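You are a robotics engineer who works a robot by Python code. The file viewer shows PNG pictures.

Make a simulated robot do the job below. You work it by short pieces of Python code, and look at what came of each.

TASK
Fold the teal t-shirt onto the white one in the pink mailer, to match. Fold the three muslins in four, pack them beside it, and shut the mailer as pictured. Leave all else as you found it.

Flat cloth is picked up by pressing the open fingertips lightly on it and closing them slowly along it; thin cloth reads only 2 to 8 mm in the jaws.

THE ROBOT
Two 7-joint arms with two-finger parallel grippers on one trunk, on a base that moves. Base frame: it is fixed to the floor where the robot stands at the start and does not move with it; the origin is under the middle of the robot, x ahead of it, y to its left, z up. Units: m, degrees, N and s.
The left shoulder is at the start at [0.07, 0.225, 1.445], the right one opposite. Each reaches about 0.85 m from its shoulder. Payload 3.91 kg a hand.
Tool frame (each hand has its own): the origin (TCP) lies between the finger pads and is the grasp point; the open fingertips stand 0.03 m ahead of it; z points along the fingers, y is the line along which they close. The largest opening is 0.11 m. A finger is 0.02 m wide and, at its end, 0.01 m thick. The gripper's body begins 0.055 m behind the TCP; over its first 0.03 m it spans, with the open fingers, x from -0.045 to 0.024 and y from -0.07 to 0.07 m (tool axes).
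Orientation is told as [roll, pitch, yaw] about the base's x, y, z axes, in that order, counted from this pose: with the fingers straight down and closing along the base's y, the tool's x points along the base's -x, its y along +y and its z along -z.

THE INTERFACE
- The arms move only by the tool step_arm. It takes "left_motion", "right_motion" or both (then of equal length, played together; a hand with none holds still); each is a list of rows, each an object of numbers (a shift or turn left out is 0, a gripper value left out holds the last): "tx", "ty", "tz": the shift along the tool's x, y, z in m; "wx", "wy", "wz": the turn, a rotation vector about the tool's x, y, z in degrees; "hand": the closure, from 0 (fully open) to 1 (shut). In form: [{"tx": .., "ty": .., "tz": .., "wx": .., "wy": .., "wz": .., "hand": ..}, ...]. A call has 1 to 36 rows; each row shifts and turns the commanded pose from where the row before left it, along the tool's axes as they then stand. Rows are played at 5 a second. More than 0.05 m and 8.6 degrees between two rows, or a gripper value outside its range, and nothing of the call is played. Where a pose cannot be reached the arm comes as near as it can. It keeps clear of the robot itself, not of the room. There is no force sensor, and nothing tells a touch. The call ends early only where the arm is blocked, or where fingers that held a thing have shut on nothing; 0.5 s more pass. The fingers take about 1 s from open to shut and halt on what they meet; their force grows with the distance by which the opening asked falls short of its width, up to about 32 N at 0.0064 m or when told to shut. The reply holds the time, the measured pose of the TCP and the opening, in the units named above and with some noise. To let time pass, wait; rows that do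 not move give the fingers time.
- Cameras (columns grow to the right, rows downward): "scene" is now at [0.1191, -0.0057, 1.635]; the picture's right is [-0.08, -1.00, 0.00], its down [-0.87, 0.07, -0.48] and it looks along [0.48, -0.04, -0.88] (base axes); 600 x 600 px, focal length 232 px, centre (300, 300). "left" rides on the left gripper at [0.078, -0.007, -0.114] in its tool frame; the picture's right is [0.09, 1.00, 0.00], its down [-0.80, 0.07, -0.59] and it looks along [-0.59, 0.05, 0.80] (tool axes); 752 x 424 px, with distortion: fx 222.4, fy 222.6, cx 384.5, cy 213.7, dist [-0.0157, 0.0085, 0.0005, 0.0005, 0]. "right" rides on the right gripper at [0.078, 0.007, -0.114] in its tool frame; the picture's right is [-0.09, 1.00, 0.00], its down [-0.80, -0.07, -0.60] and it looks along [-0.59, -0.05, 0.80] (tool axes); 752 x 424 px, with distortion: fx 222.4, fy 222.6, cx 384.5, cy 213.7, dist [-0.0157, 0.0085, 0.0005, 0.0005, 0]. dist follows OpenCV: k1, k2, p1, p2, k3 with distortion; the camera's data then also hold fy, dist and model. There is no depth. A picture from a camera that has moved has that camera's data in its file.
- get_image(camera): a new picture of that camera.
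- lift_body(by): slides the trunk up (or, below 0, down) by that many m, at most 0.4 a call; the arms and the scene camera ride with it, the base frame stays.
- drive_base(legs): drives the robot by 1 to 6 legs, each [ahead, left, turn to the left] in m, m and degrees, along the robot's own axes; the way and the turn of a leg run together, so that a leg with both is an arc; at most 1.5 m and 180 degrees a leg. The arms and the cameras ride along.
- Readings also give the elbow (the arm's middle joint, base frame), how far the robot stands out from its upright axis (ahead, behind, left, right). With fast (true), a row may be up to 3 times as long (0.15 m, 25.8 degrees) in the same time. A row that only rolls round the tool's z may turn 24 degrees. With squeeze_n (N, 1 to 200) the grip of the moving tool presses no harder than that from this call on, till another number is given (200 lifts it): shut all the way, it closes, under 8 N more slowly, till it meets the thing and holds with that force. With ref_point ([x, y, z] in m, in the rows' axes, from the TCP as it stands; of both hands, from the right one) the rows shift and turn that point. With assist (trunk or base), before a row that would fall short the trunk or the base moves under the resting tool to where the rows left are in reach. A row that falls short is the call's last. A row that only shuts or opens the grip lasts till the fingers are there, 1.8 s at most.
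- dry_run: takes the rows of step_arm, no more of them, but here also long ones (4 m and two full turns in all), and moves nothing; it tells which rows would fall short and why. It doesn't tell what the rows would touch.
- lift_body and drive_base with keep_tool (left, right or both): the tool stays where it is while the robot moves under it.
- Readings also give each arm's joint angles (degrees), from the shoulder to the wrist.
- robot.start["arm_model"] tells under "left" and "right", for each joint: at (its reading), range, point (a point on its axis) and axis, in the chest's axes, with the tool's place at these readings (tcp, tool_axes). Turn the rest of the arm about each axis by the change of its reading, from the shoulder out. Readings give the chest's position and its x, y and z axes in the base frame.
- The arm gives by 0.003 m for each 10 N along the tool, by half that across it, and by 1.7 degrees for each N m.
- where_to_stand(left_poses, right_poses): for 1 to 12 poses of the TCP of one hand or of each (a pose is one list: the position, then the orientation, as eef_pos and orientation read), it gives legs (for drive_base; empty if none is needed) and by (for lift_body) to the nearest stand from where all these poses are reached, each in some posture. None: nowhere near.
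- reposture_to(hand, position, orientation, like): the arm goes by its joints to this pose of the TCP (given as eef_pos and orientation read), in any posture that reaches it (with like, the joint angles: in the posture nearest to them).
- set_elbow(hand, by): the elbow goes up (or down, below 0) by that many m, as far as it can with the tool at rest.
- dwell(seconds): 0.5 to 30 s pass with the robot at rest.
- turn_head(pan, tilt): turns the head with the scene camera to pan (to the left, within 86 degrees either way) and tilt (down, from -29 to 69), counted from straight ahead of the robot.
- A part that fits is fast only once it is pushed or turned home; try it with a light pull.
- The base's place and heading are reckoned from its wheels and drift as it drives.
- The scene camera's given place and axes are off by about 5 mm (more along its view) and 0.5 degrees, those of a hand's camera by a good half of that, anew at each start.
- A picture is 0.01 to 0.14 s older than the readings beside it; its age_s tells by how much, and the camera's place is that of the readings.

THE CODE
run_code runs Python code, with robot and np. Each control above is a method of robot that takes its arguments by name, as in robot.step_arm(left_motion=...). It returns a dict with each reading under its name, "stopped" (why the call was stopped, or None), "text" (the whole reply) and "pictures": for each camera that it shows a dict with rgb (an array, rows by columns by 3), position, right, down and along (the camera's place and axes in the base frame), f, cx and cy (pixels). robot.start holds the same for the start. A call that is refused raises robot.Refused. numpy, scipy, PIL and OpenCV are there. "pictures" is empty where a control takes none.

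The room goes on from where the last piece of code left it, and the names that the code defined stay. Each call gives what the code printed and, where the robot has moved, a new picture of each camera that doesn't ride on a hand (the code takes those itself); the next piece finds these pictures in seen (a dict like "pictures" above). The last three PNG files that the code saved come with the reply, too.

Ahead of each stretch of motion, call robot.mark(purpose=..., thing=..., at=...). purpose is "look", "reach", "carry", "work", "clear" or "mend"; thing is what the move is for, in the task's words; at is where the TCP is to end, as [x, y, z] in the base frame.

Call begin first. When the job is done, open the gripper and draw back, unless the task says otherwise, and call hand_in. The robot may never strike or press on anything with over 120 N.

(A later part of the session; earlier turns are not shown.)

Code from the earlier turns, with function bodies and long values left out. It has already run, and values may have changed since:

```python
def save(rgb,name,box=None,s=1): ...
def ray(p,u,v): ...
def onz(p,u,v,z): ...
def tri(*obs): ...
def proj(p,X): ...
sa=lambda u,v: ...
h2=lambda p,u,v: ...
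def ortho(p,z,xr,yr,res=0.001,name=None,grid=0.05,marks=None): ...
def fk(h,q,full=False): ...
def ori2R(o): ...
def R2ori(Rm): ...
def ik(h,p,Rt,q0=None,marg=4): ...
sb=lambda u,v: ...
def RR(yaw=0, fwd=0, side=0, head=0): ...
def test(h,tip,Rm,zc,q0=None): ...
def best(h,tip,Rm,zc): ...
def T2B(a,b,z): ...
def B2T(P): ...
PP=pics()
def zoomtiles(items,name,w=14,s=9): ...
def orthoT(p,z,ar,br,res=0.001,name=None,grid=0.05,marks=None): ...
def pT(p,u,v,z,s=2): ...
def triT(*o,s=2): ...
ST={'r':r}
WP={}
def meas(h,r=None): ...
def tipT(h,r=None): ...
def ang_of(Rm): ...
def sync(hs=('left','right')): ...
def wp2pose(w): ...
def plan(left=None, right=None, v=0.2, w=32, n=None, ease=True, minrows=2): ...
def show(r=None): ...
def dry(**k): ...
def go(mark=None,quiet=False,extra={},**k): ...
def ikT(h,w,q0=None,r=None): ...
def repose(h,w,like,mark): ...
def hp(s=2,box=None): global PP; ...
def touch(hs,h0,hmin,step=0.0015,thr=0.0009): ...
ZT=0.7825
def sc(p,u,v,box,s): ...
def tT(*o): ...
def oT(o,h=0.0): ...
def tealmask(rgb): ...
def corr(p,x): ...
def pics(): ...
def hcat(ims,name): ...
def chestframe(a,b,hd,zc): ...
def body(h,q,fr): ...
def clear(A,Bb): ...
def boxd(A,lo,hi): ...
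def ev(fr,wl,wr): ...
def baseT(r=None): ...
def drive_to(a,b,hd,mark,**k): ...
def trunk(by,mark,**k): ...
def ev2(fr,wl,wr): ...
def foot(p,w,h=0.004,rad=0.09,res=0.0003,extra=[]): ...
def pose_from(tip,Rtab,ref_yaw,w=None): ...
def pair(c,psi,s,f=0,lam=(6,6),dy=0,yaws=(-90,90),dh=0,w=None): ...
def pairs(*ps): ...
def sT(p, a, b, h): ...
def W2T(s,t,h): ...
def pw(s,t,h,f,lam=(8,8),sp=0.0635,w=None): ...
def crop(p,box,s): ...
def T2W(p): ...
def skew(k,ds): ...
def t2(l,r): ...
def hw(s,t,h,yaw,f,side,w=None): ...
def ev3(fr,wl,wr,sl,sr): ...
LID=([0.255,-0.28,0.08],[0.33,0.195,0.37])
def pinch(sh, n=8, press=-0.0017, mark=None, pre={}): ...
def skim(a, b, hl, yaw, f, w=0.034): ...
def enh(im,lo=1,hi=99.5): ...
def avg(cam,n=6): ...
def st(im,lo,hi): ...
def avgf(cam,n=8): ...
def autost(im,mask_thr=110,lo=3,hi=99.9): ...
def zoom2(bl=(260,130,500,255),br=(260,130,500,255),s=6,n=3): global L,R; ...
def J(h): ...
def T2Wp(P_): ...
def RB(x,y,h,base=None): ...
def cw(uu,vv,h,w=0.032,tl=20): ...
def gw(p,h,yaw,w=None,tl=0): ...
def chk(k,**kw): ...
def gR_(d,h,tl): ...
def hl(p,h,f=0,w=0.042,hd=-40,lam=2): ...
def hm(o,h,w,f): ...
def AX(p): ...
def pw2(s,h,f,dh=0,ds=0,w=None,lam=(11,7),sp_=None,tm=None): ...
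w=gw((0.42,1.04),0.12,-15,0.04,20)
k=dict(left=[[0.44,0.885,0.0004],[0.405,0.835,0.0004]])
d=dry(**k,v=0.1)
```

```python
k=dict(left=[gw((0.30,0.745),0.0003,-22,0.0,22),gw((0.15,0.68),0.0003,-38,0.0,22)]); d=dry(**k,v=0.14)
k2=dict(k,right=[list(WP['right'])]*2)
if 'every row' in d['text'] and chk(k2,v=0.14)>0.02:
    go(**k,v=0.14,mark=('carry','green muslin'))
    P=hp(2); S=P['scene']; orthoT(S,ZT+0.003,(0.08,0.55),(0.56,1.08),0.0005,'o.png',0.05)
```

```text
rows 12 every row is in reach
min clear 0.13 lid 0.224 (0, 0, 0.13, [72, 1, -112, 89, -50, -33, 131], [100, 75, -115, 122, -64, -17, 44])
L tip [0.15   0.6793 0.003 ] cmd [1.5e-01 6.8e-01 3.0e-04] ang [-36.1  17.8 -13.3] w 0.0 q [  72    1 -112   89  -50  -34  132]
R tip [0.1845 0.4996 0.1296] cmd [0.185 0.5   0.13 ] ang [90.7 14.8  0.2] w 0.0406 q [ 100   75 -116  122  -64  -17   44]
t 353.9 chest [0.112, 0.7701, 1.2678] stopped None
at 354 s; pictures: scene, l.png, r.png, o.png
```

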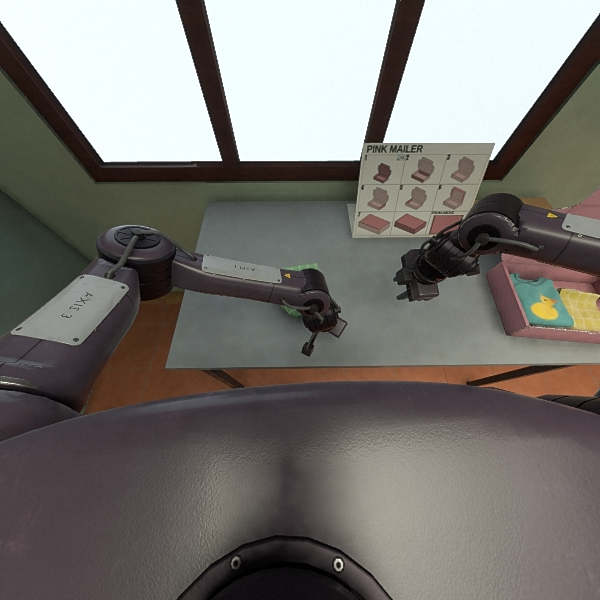

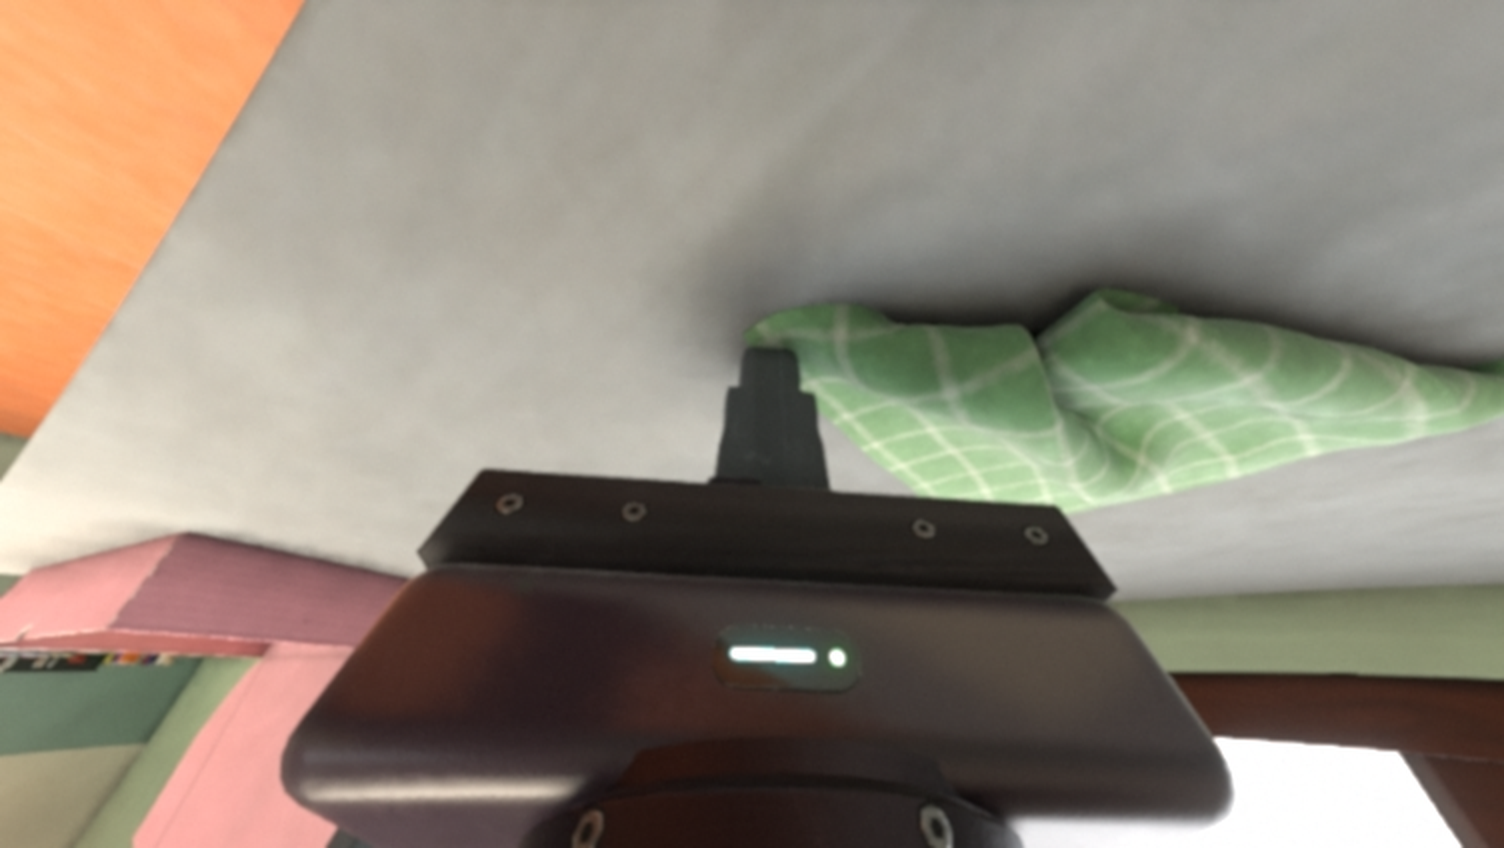

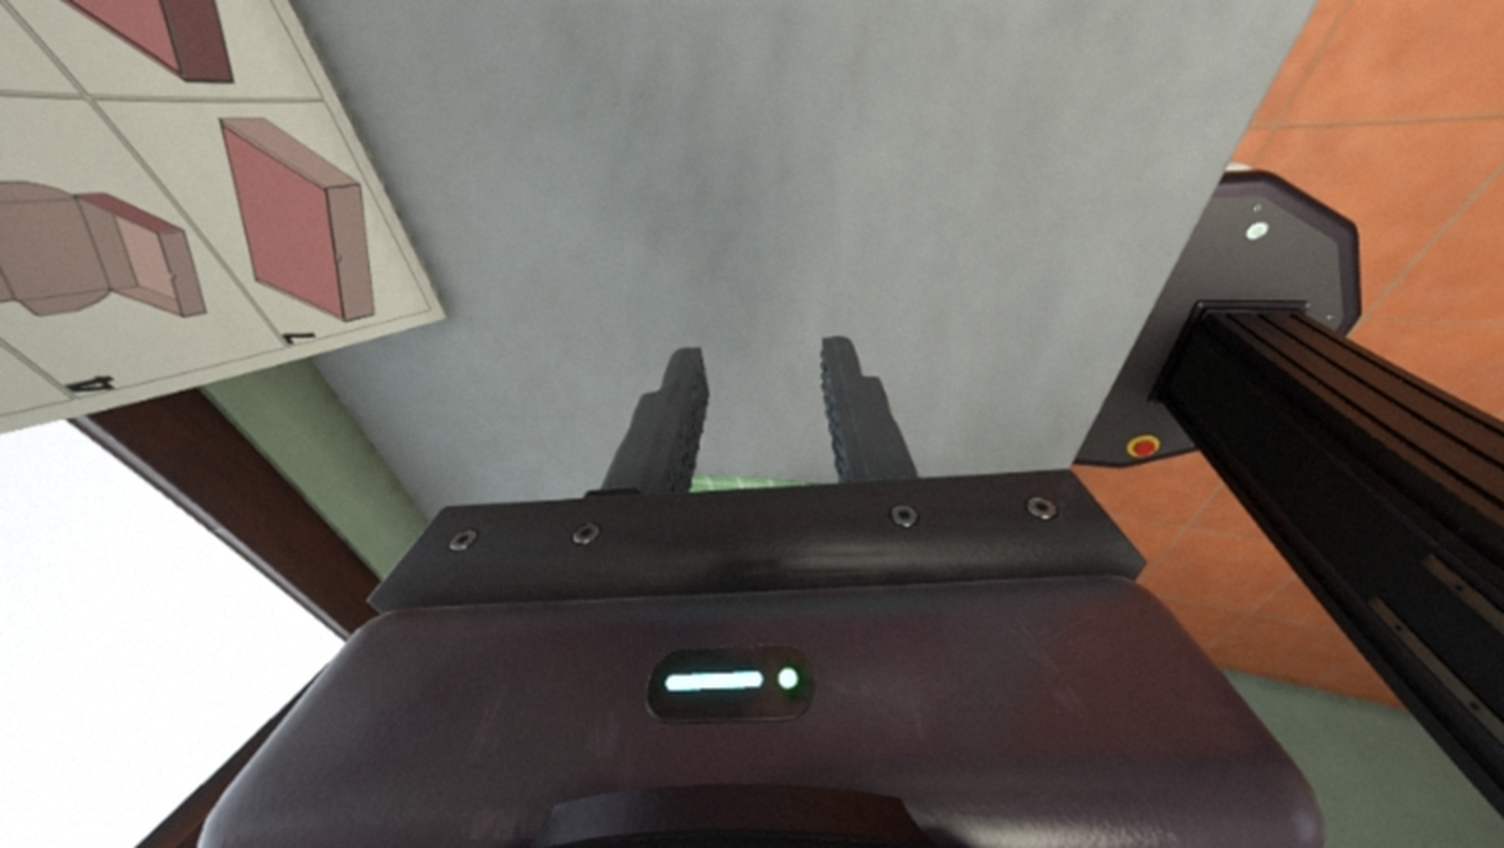

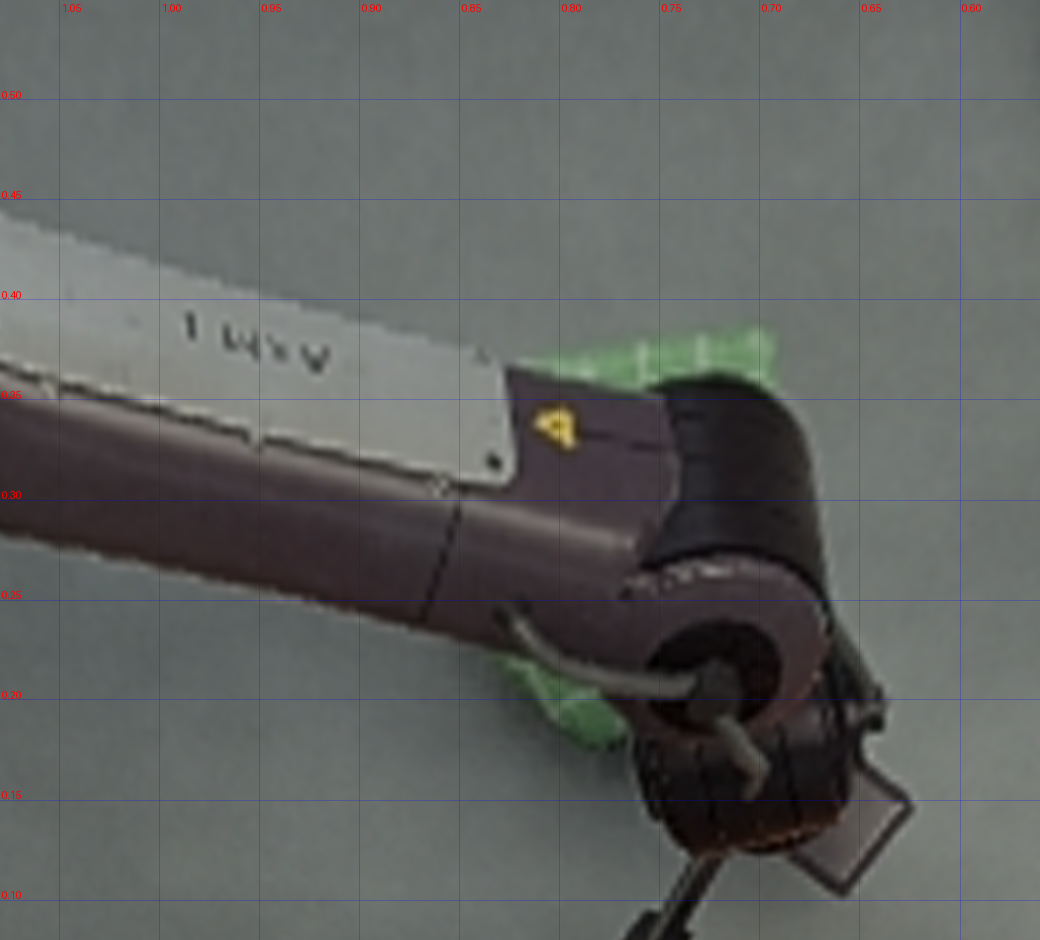

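```python
L=P['left']; print('C4',oT(h2(L,1175,310),0.002),oT(h2(L,1175,310),0.01),'fold tip',oT(h2(L,1100,290),0.002),oT(h2(L,1100,290),0.01)); L3=L
k=dict(left=[gw((0.145,0.683),0.025,-38,0.0,22),gw((0.155,0.75),0.06,-40,0.0,22),gw((0.165,0.825),0.05,-42,0.0,22)]); d=dry(**k,v=0.18)
if 'every row' in d['text']:
    go(**k,v=0.18,mark=('reach','green muslin'))
    L=avgf('left',4); save(st(L['f32'],10,220),'l.png',(220,70,600,255),4)
    S=pics()['scene']; a1=orthoT(S,ZT+0.003,(0.08,0.42),(0.64,1.0),0.0005,None,0.02); a2=orthoT(L,ZT+0.003,(0.08,0.42),(0.64,1.0),0.0005,None,0.02); hcat([a1,a2],'o.png')
```

```text
C4 [0.1927 0.7998 0.002 ] [0.1815 0.7962 0.01  ] fold tip [0.1719 0.781  0.002 ] [0.1623 0.7788 0.01  ]
rows 6 every row is in reach
L tip [0.1645 0.8252 0.0504] cmd [0.165 0.825 0.05 ] ang [-40.1  16.7 -14.4] w 0.0 q [  82   31 -114  113  -46  -30  118]
R tip [0.1851 0.4998 0.1297] cmd [0.185 0.5   0.13 ] ang [90.7 14.8  0.2] w 0.0406 q [ 100   75 -115  122  -64  -17   44]
t 355.5 chest [0.1122, 0.7709, 1.2676] stopped None
at 356 s; pictures: scene, l.png, o.png
```

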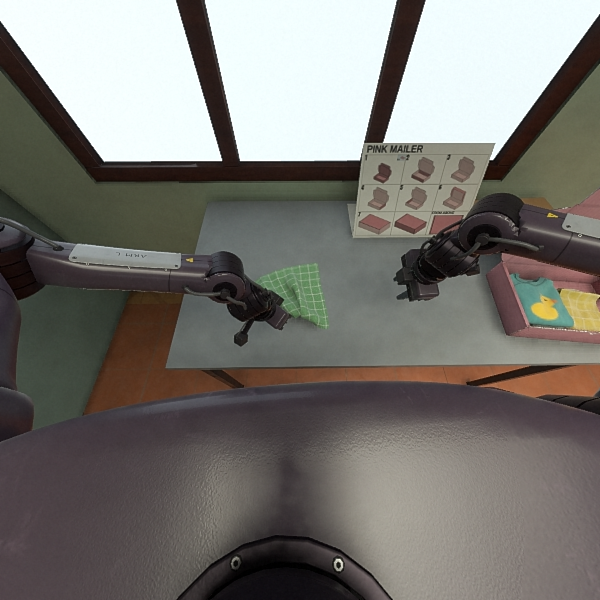

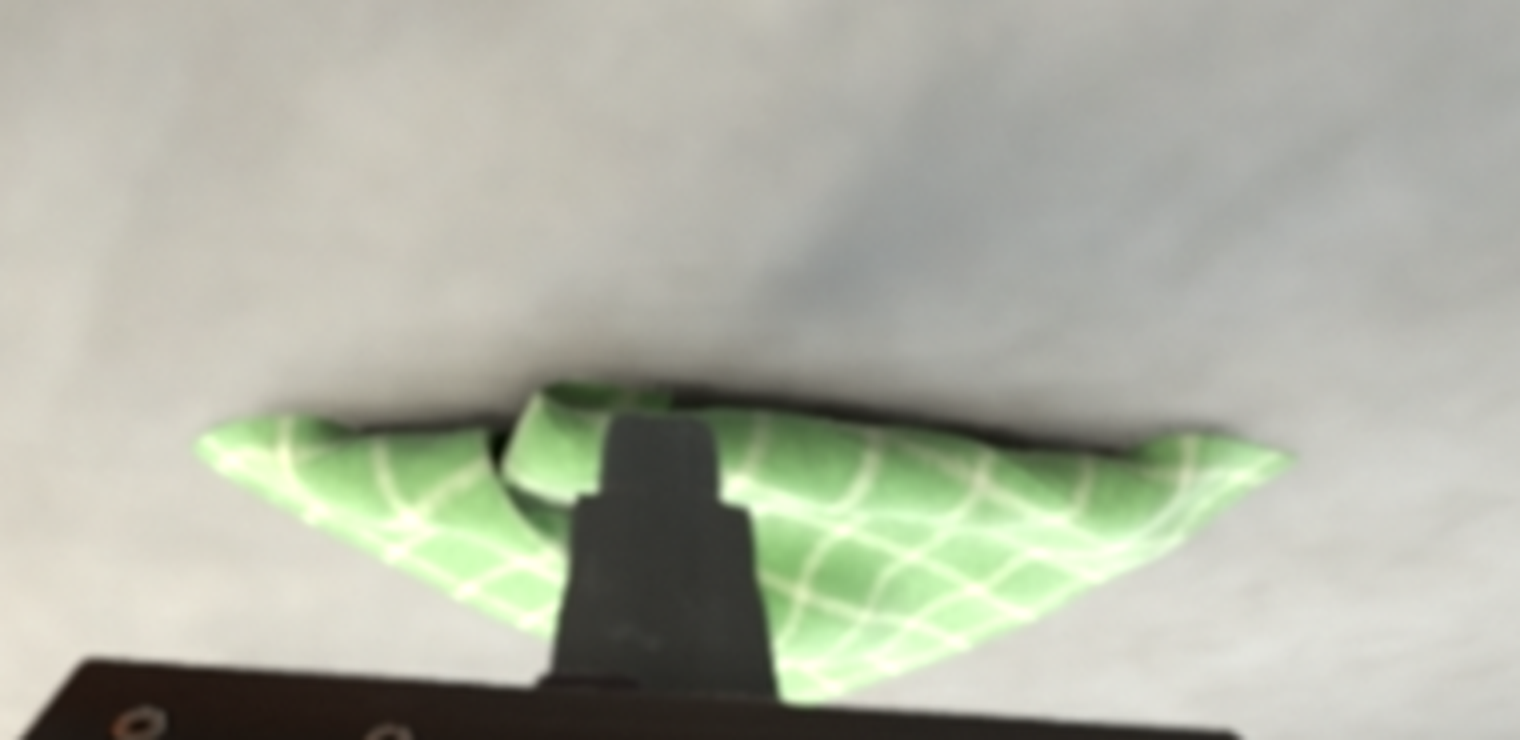

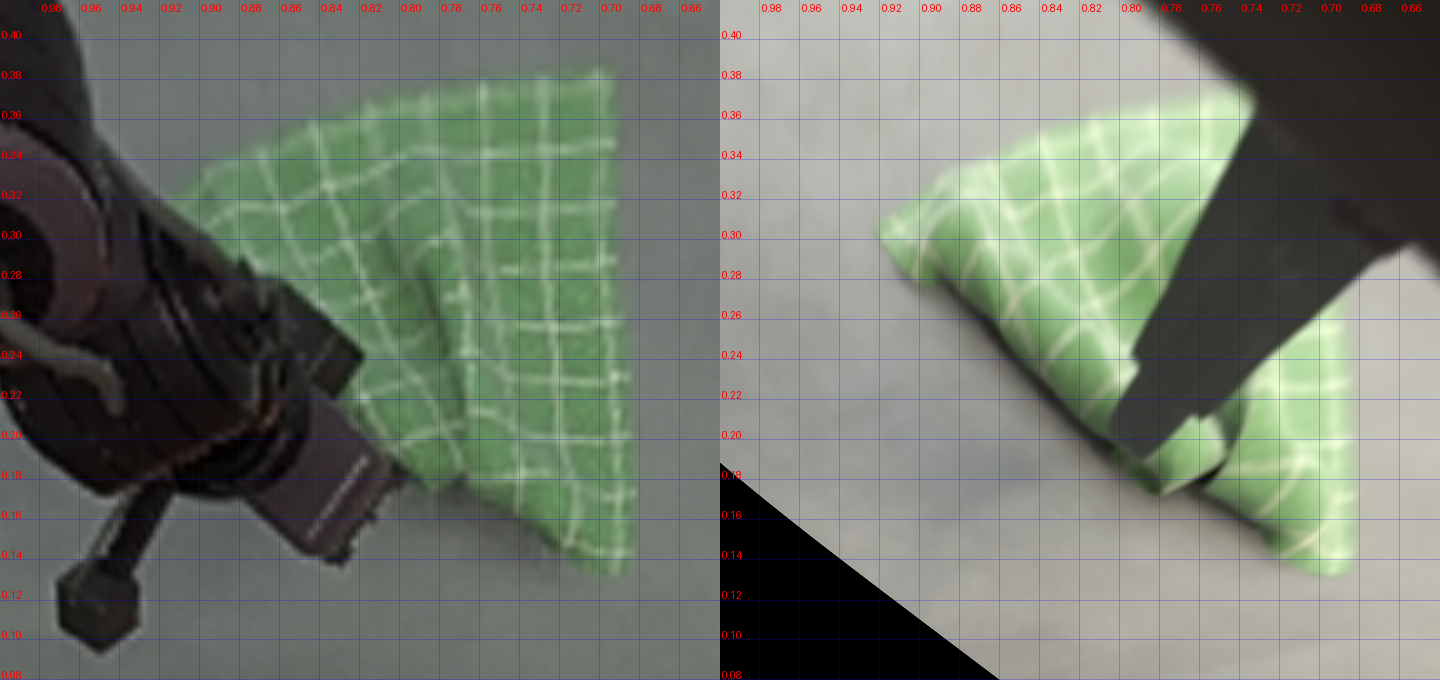

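```python
k=dict(right=[[0.30,0.62,0.09,90,14,0,0.0],[0.368,0.70,0.025,90,12,0,0.0],[0.372,0.706,0.0003,90,12,0,0.0]])
k2=dict(k,left=[list(WP['left'])]*3); d=dry(**k,v=0.2)
if 'every row' in d['text'] and chk(k2,v=0.2)>0.02:
    go(**k,v=0.2,mark=('reach','green muslin'))
    print('give',tipT('right')[2]-WP['right'][2])
    R=avgf('right',2); save(R['rgb'],'r.png',(260,100,560,255),4)
```

```text
rows 10 every row is in reach
min clear 0.138 lid 0.235 (0, 0, 0.138, [81, 31, -114, 112, -46, -29, 118], [78, 11, -113, 54, -55, -4, 47])
L tip [0.1644 0.8258 0.0503] cmd [0.165 0.825 0.05 ] ang [-40.   16.7 -14.4] w 0.0 q [  82   31 -114  113  -47  -30  119]
R tip [0.3722 0.7068 0.0008] cmd [3.72e-01 7.06e-01 3.00e-04] ang [90.1 12.2  0. ] w 0.0 q [  80   12 -115   56  -54   -3   49]
t 358.0 chest [0.1129, 0.7719, 1.2657] stopped None
give 0.00047752317141710326
at 358 s; pictures: scene, r.png
```

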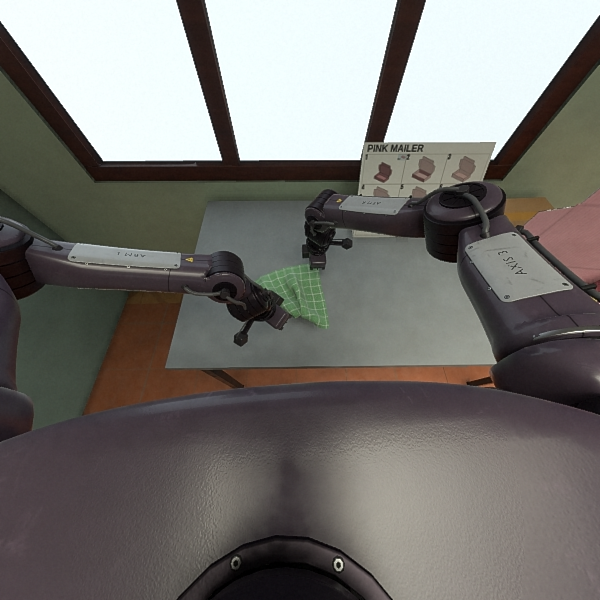

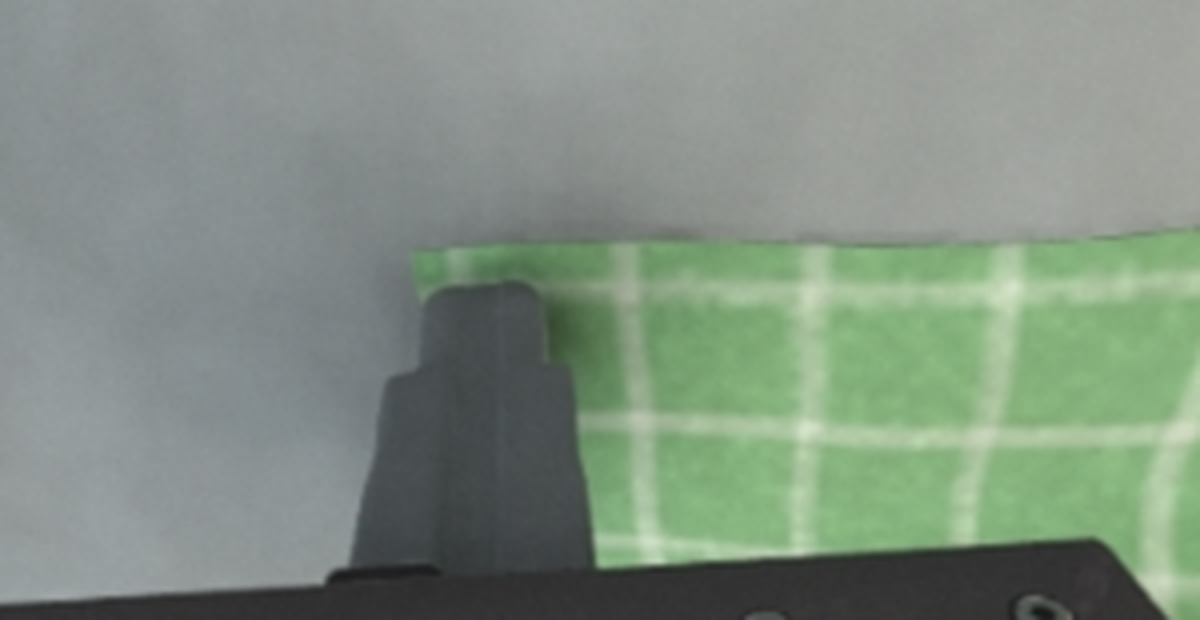

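```python
show()
p=robot.get_image(camera='scene')['pictures']['scene']
save(p['rgb'],'s.png',None,2) if False else None
from PIL import Image
Image.fromarray(p['rgb']).resize((1200,1200),Image.LANCZOS).save('s.png')
hp(2)
```

```text
L tip [0.1644 0.8258 0.0503] cmd [0.165 0.825 0.05 ] ang [-40.   16.7 -14.4] w 0.0 q [  82   31 -114  113  -47  -30  119]
R tip [0.3722 0.7068 0.0008] cmd [3.72e-01 7.06e-01 3.00e-04] ang [90.1 12.2  0. ] w 0.0 q [  80   12 -115   56  -54   -3   49]
t 358.0 chest [0.1129, 0.7719, 1.2657] stopped None
at 358 s; pictures: s.png, l.png, r.png
```

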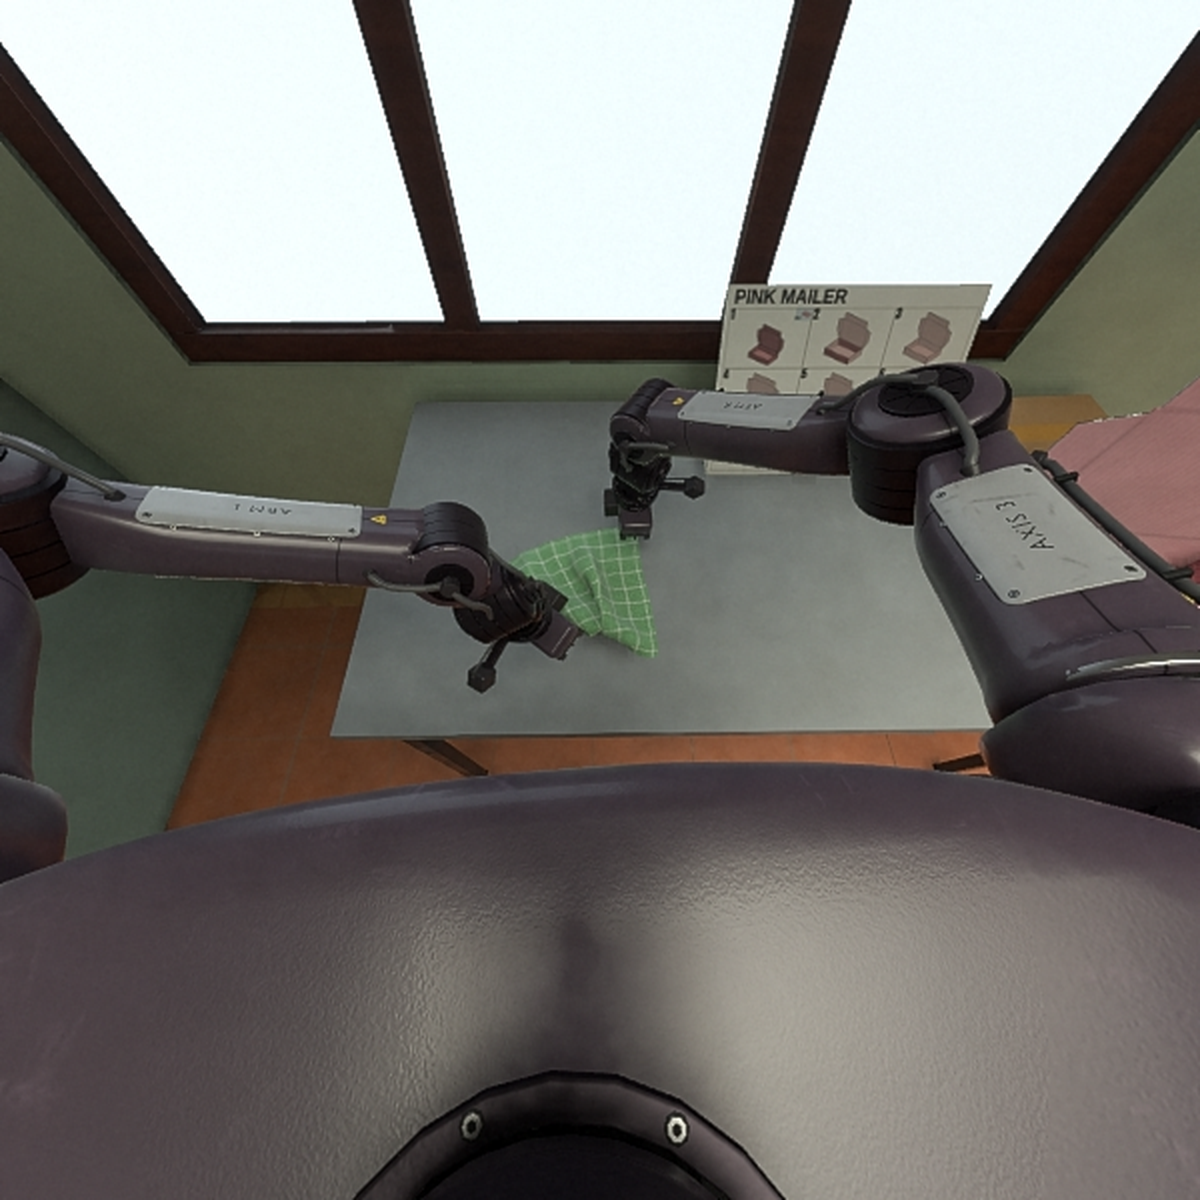

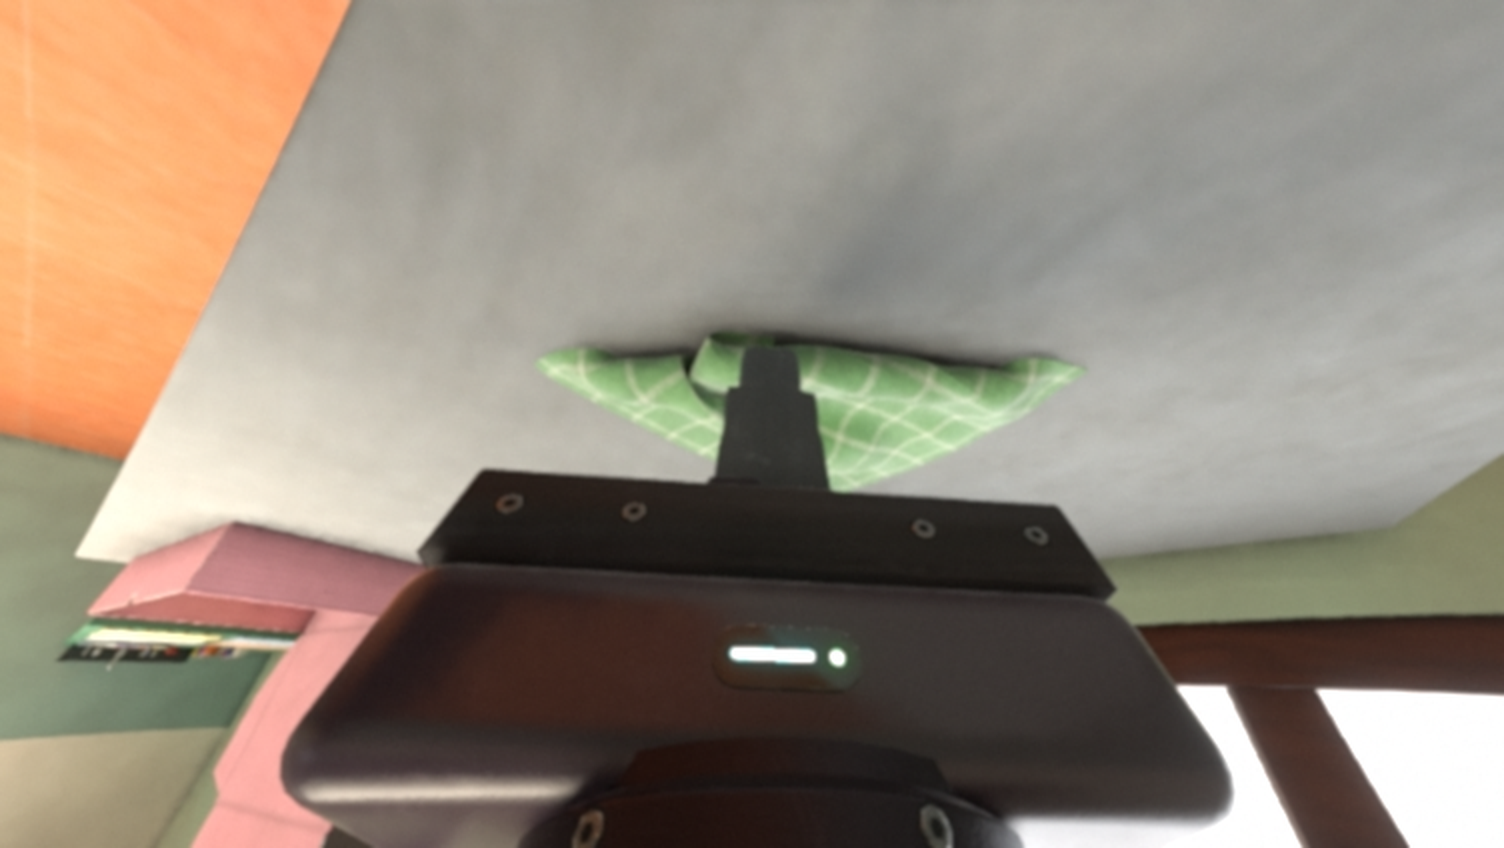

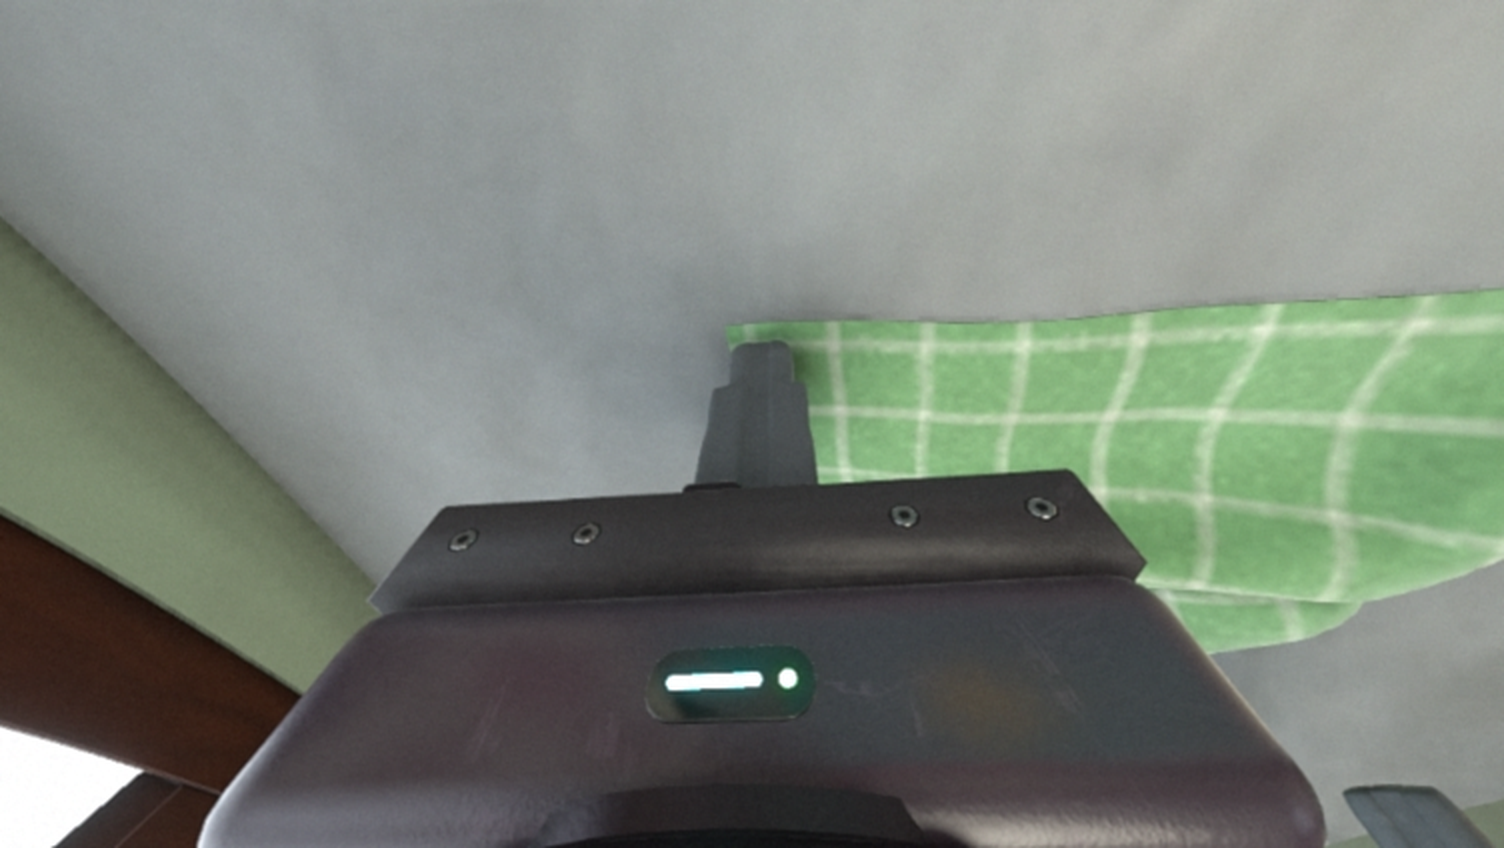

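```python
print(baseT())
for tipw in ([0.275,0.64,-0.0012,90,10,0,0],):
    q,e=ikT('right',tipw,J('right')); print(q.round(),e)
    A=body('right',q,ST['r'])
    for db in (0,-0.1,-0.185):
        print(db,boxd((A[0]+[0,db,0],A[1]),*LID),A[0][4].round(3))
dry(right=[[0.372,0.706,-0.0012],[0.33,0.665,-0.0012],[0.275,0.63,-0.0012]],left=[[0.165,0.825,0.05],[0.17,0.85,0.07],[0.18,0.89,0.09]],v=0.13)
```

```text
[-0.24519546  0.79860138  0.7       ]
[  83.   32. -117.   86.  -53.  -12.   54.] 7.718355936556448e-05
0 0.24503977648315534 [0.091 0.436 0.44 ]
-0.1 0.17252177442892985 [0.091 0.436 0.44 ]
-0.185 0.1303084152631898 [0.091 0.436 0.44 ]
rows 6 every row is in reach
at 358 s; pictures: scene
```

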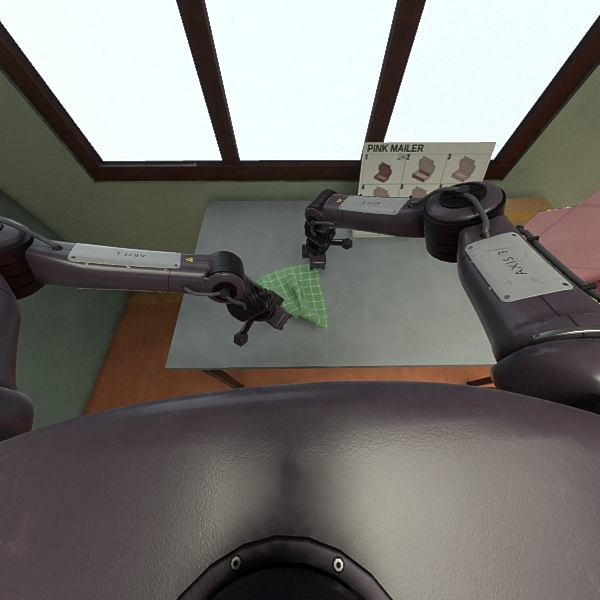

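```python
go(right=[0.372,0.705,-0.0013],n=1,mark=('work','green muslin'),quiet=True)
k=dict(right=[[0.345,0.655,-0.0014],[0.292,0.595,-0.0014]],v=0.13)
assert 'every row' in dry(**k)['text']
go(**k,mark=('work','green muslin'))
hp(2)
```

```text
rows 7 every row is in reach
L tip [0.1645 0.8257 0.0501] cmd [0.165 0.825 0.05 ] ang [-40.   16.7 -14.4] w 0.0 q [  82   31 -114  113  -46  -30  118]
R tip [0.2934 0.5959 0.0007] cmd [ 0.292   0.595  -0.0014] ang [90.1 12.4  0.1] w 0.0 q [  83   38 -118   86  -49  -12   48]
t 360.4 chest [0.1124, 0.7715, 1.2675] stopped None
at 360 s; pictures: scene, l.png, r.png
```

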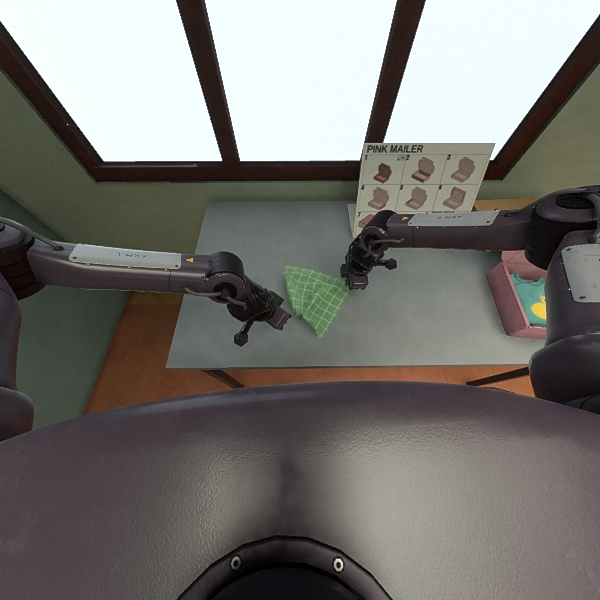

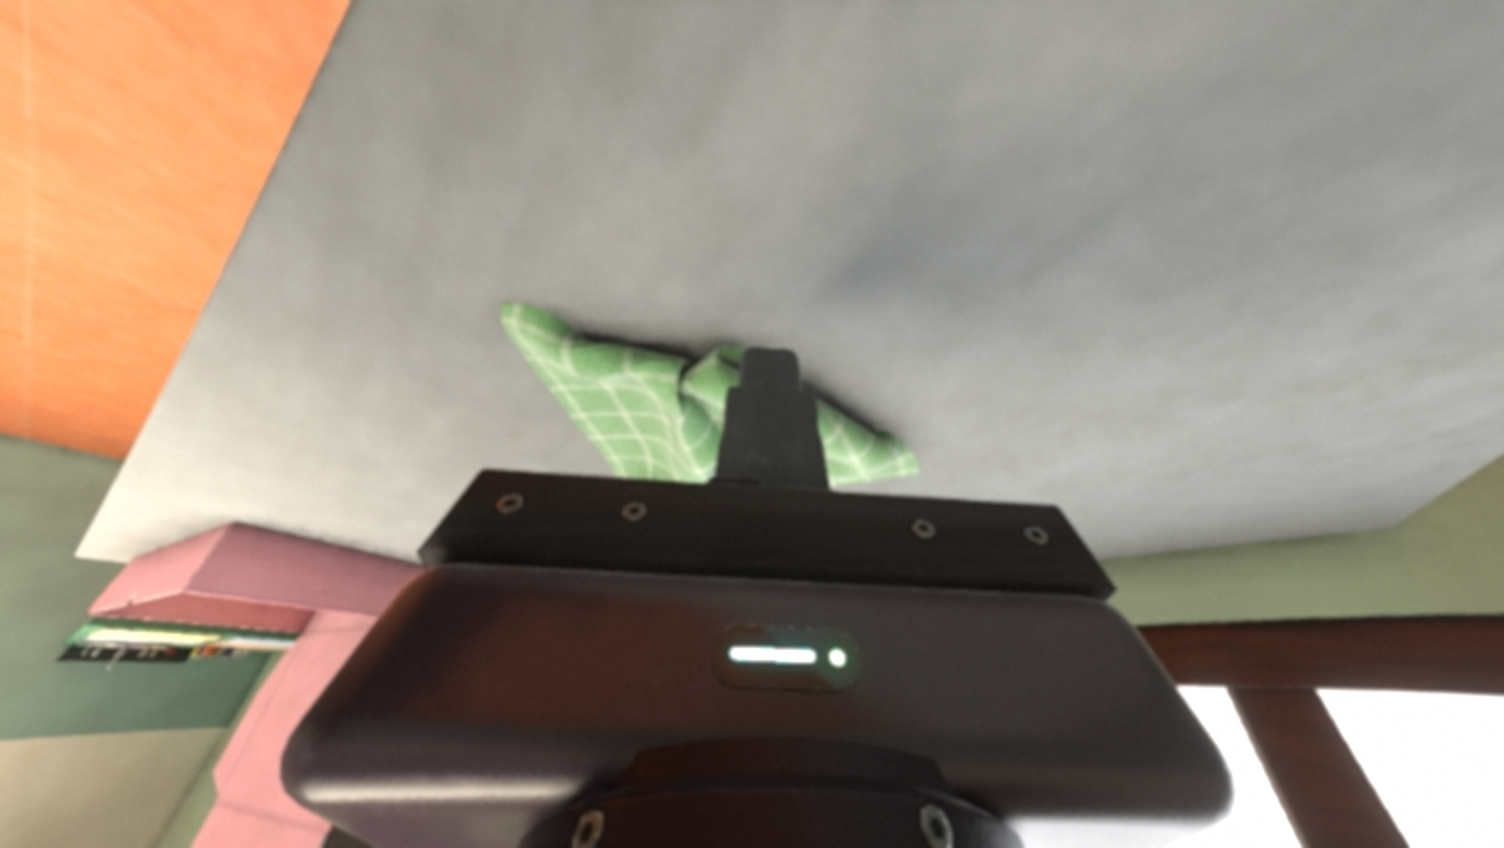

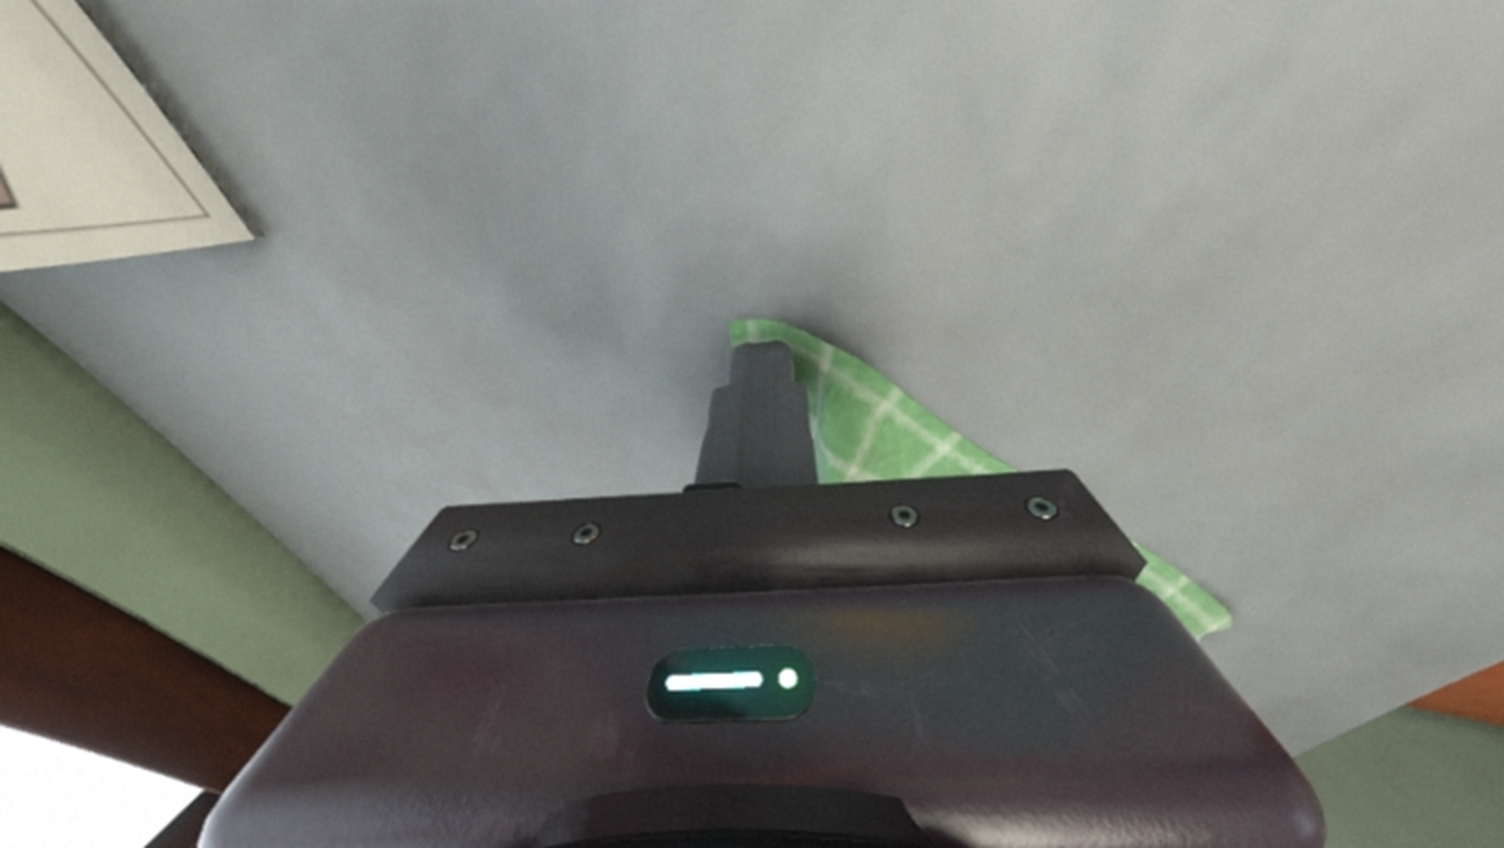

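```python
drive_to(-0.247,0.60,0.0,('work','green muslin'))
hp(2)
orthoT(PP['scene'],ZT,(0.0,0.55),(0.3,0.9),0.0007,'o.png')
```

```text
base [-0.249  0.608  0.3  ]
L tip [0.1641 0.6264 0.0503] cmd [0.1641 0.6264 0.0503] ang [-40.6  16.6 -14.5] w 0.0 q [  82   31 -114  113  -46  -30  119]
R tip [0.29   0.3952 0.0007] cmd [0.29   0.3952 0.0007] ang [89.5 12.3 -0. ] w 0.0 q [  83   38 -118   86  -49  -12   48]
t 362.4 chest [0.1311, 0.5773, 1.2675] stopped None
at 362 s; pictures: scene, l.png, r.png, o.png
```

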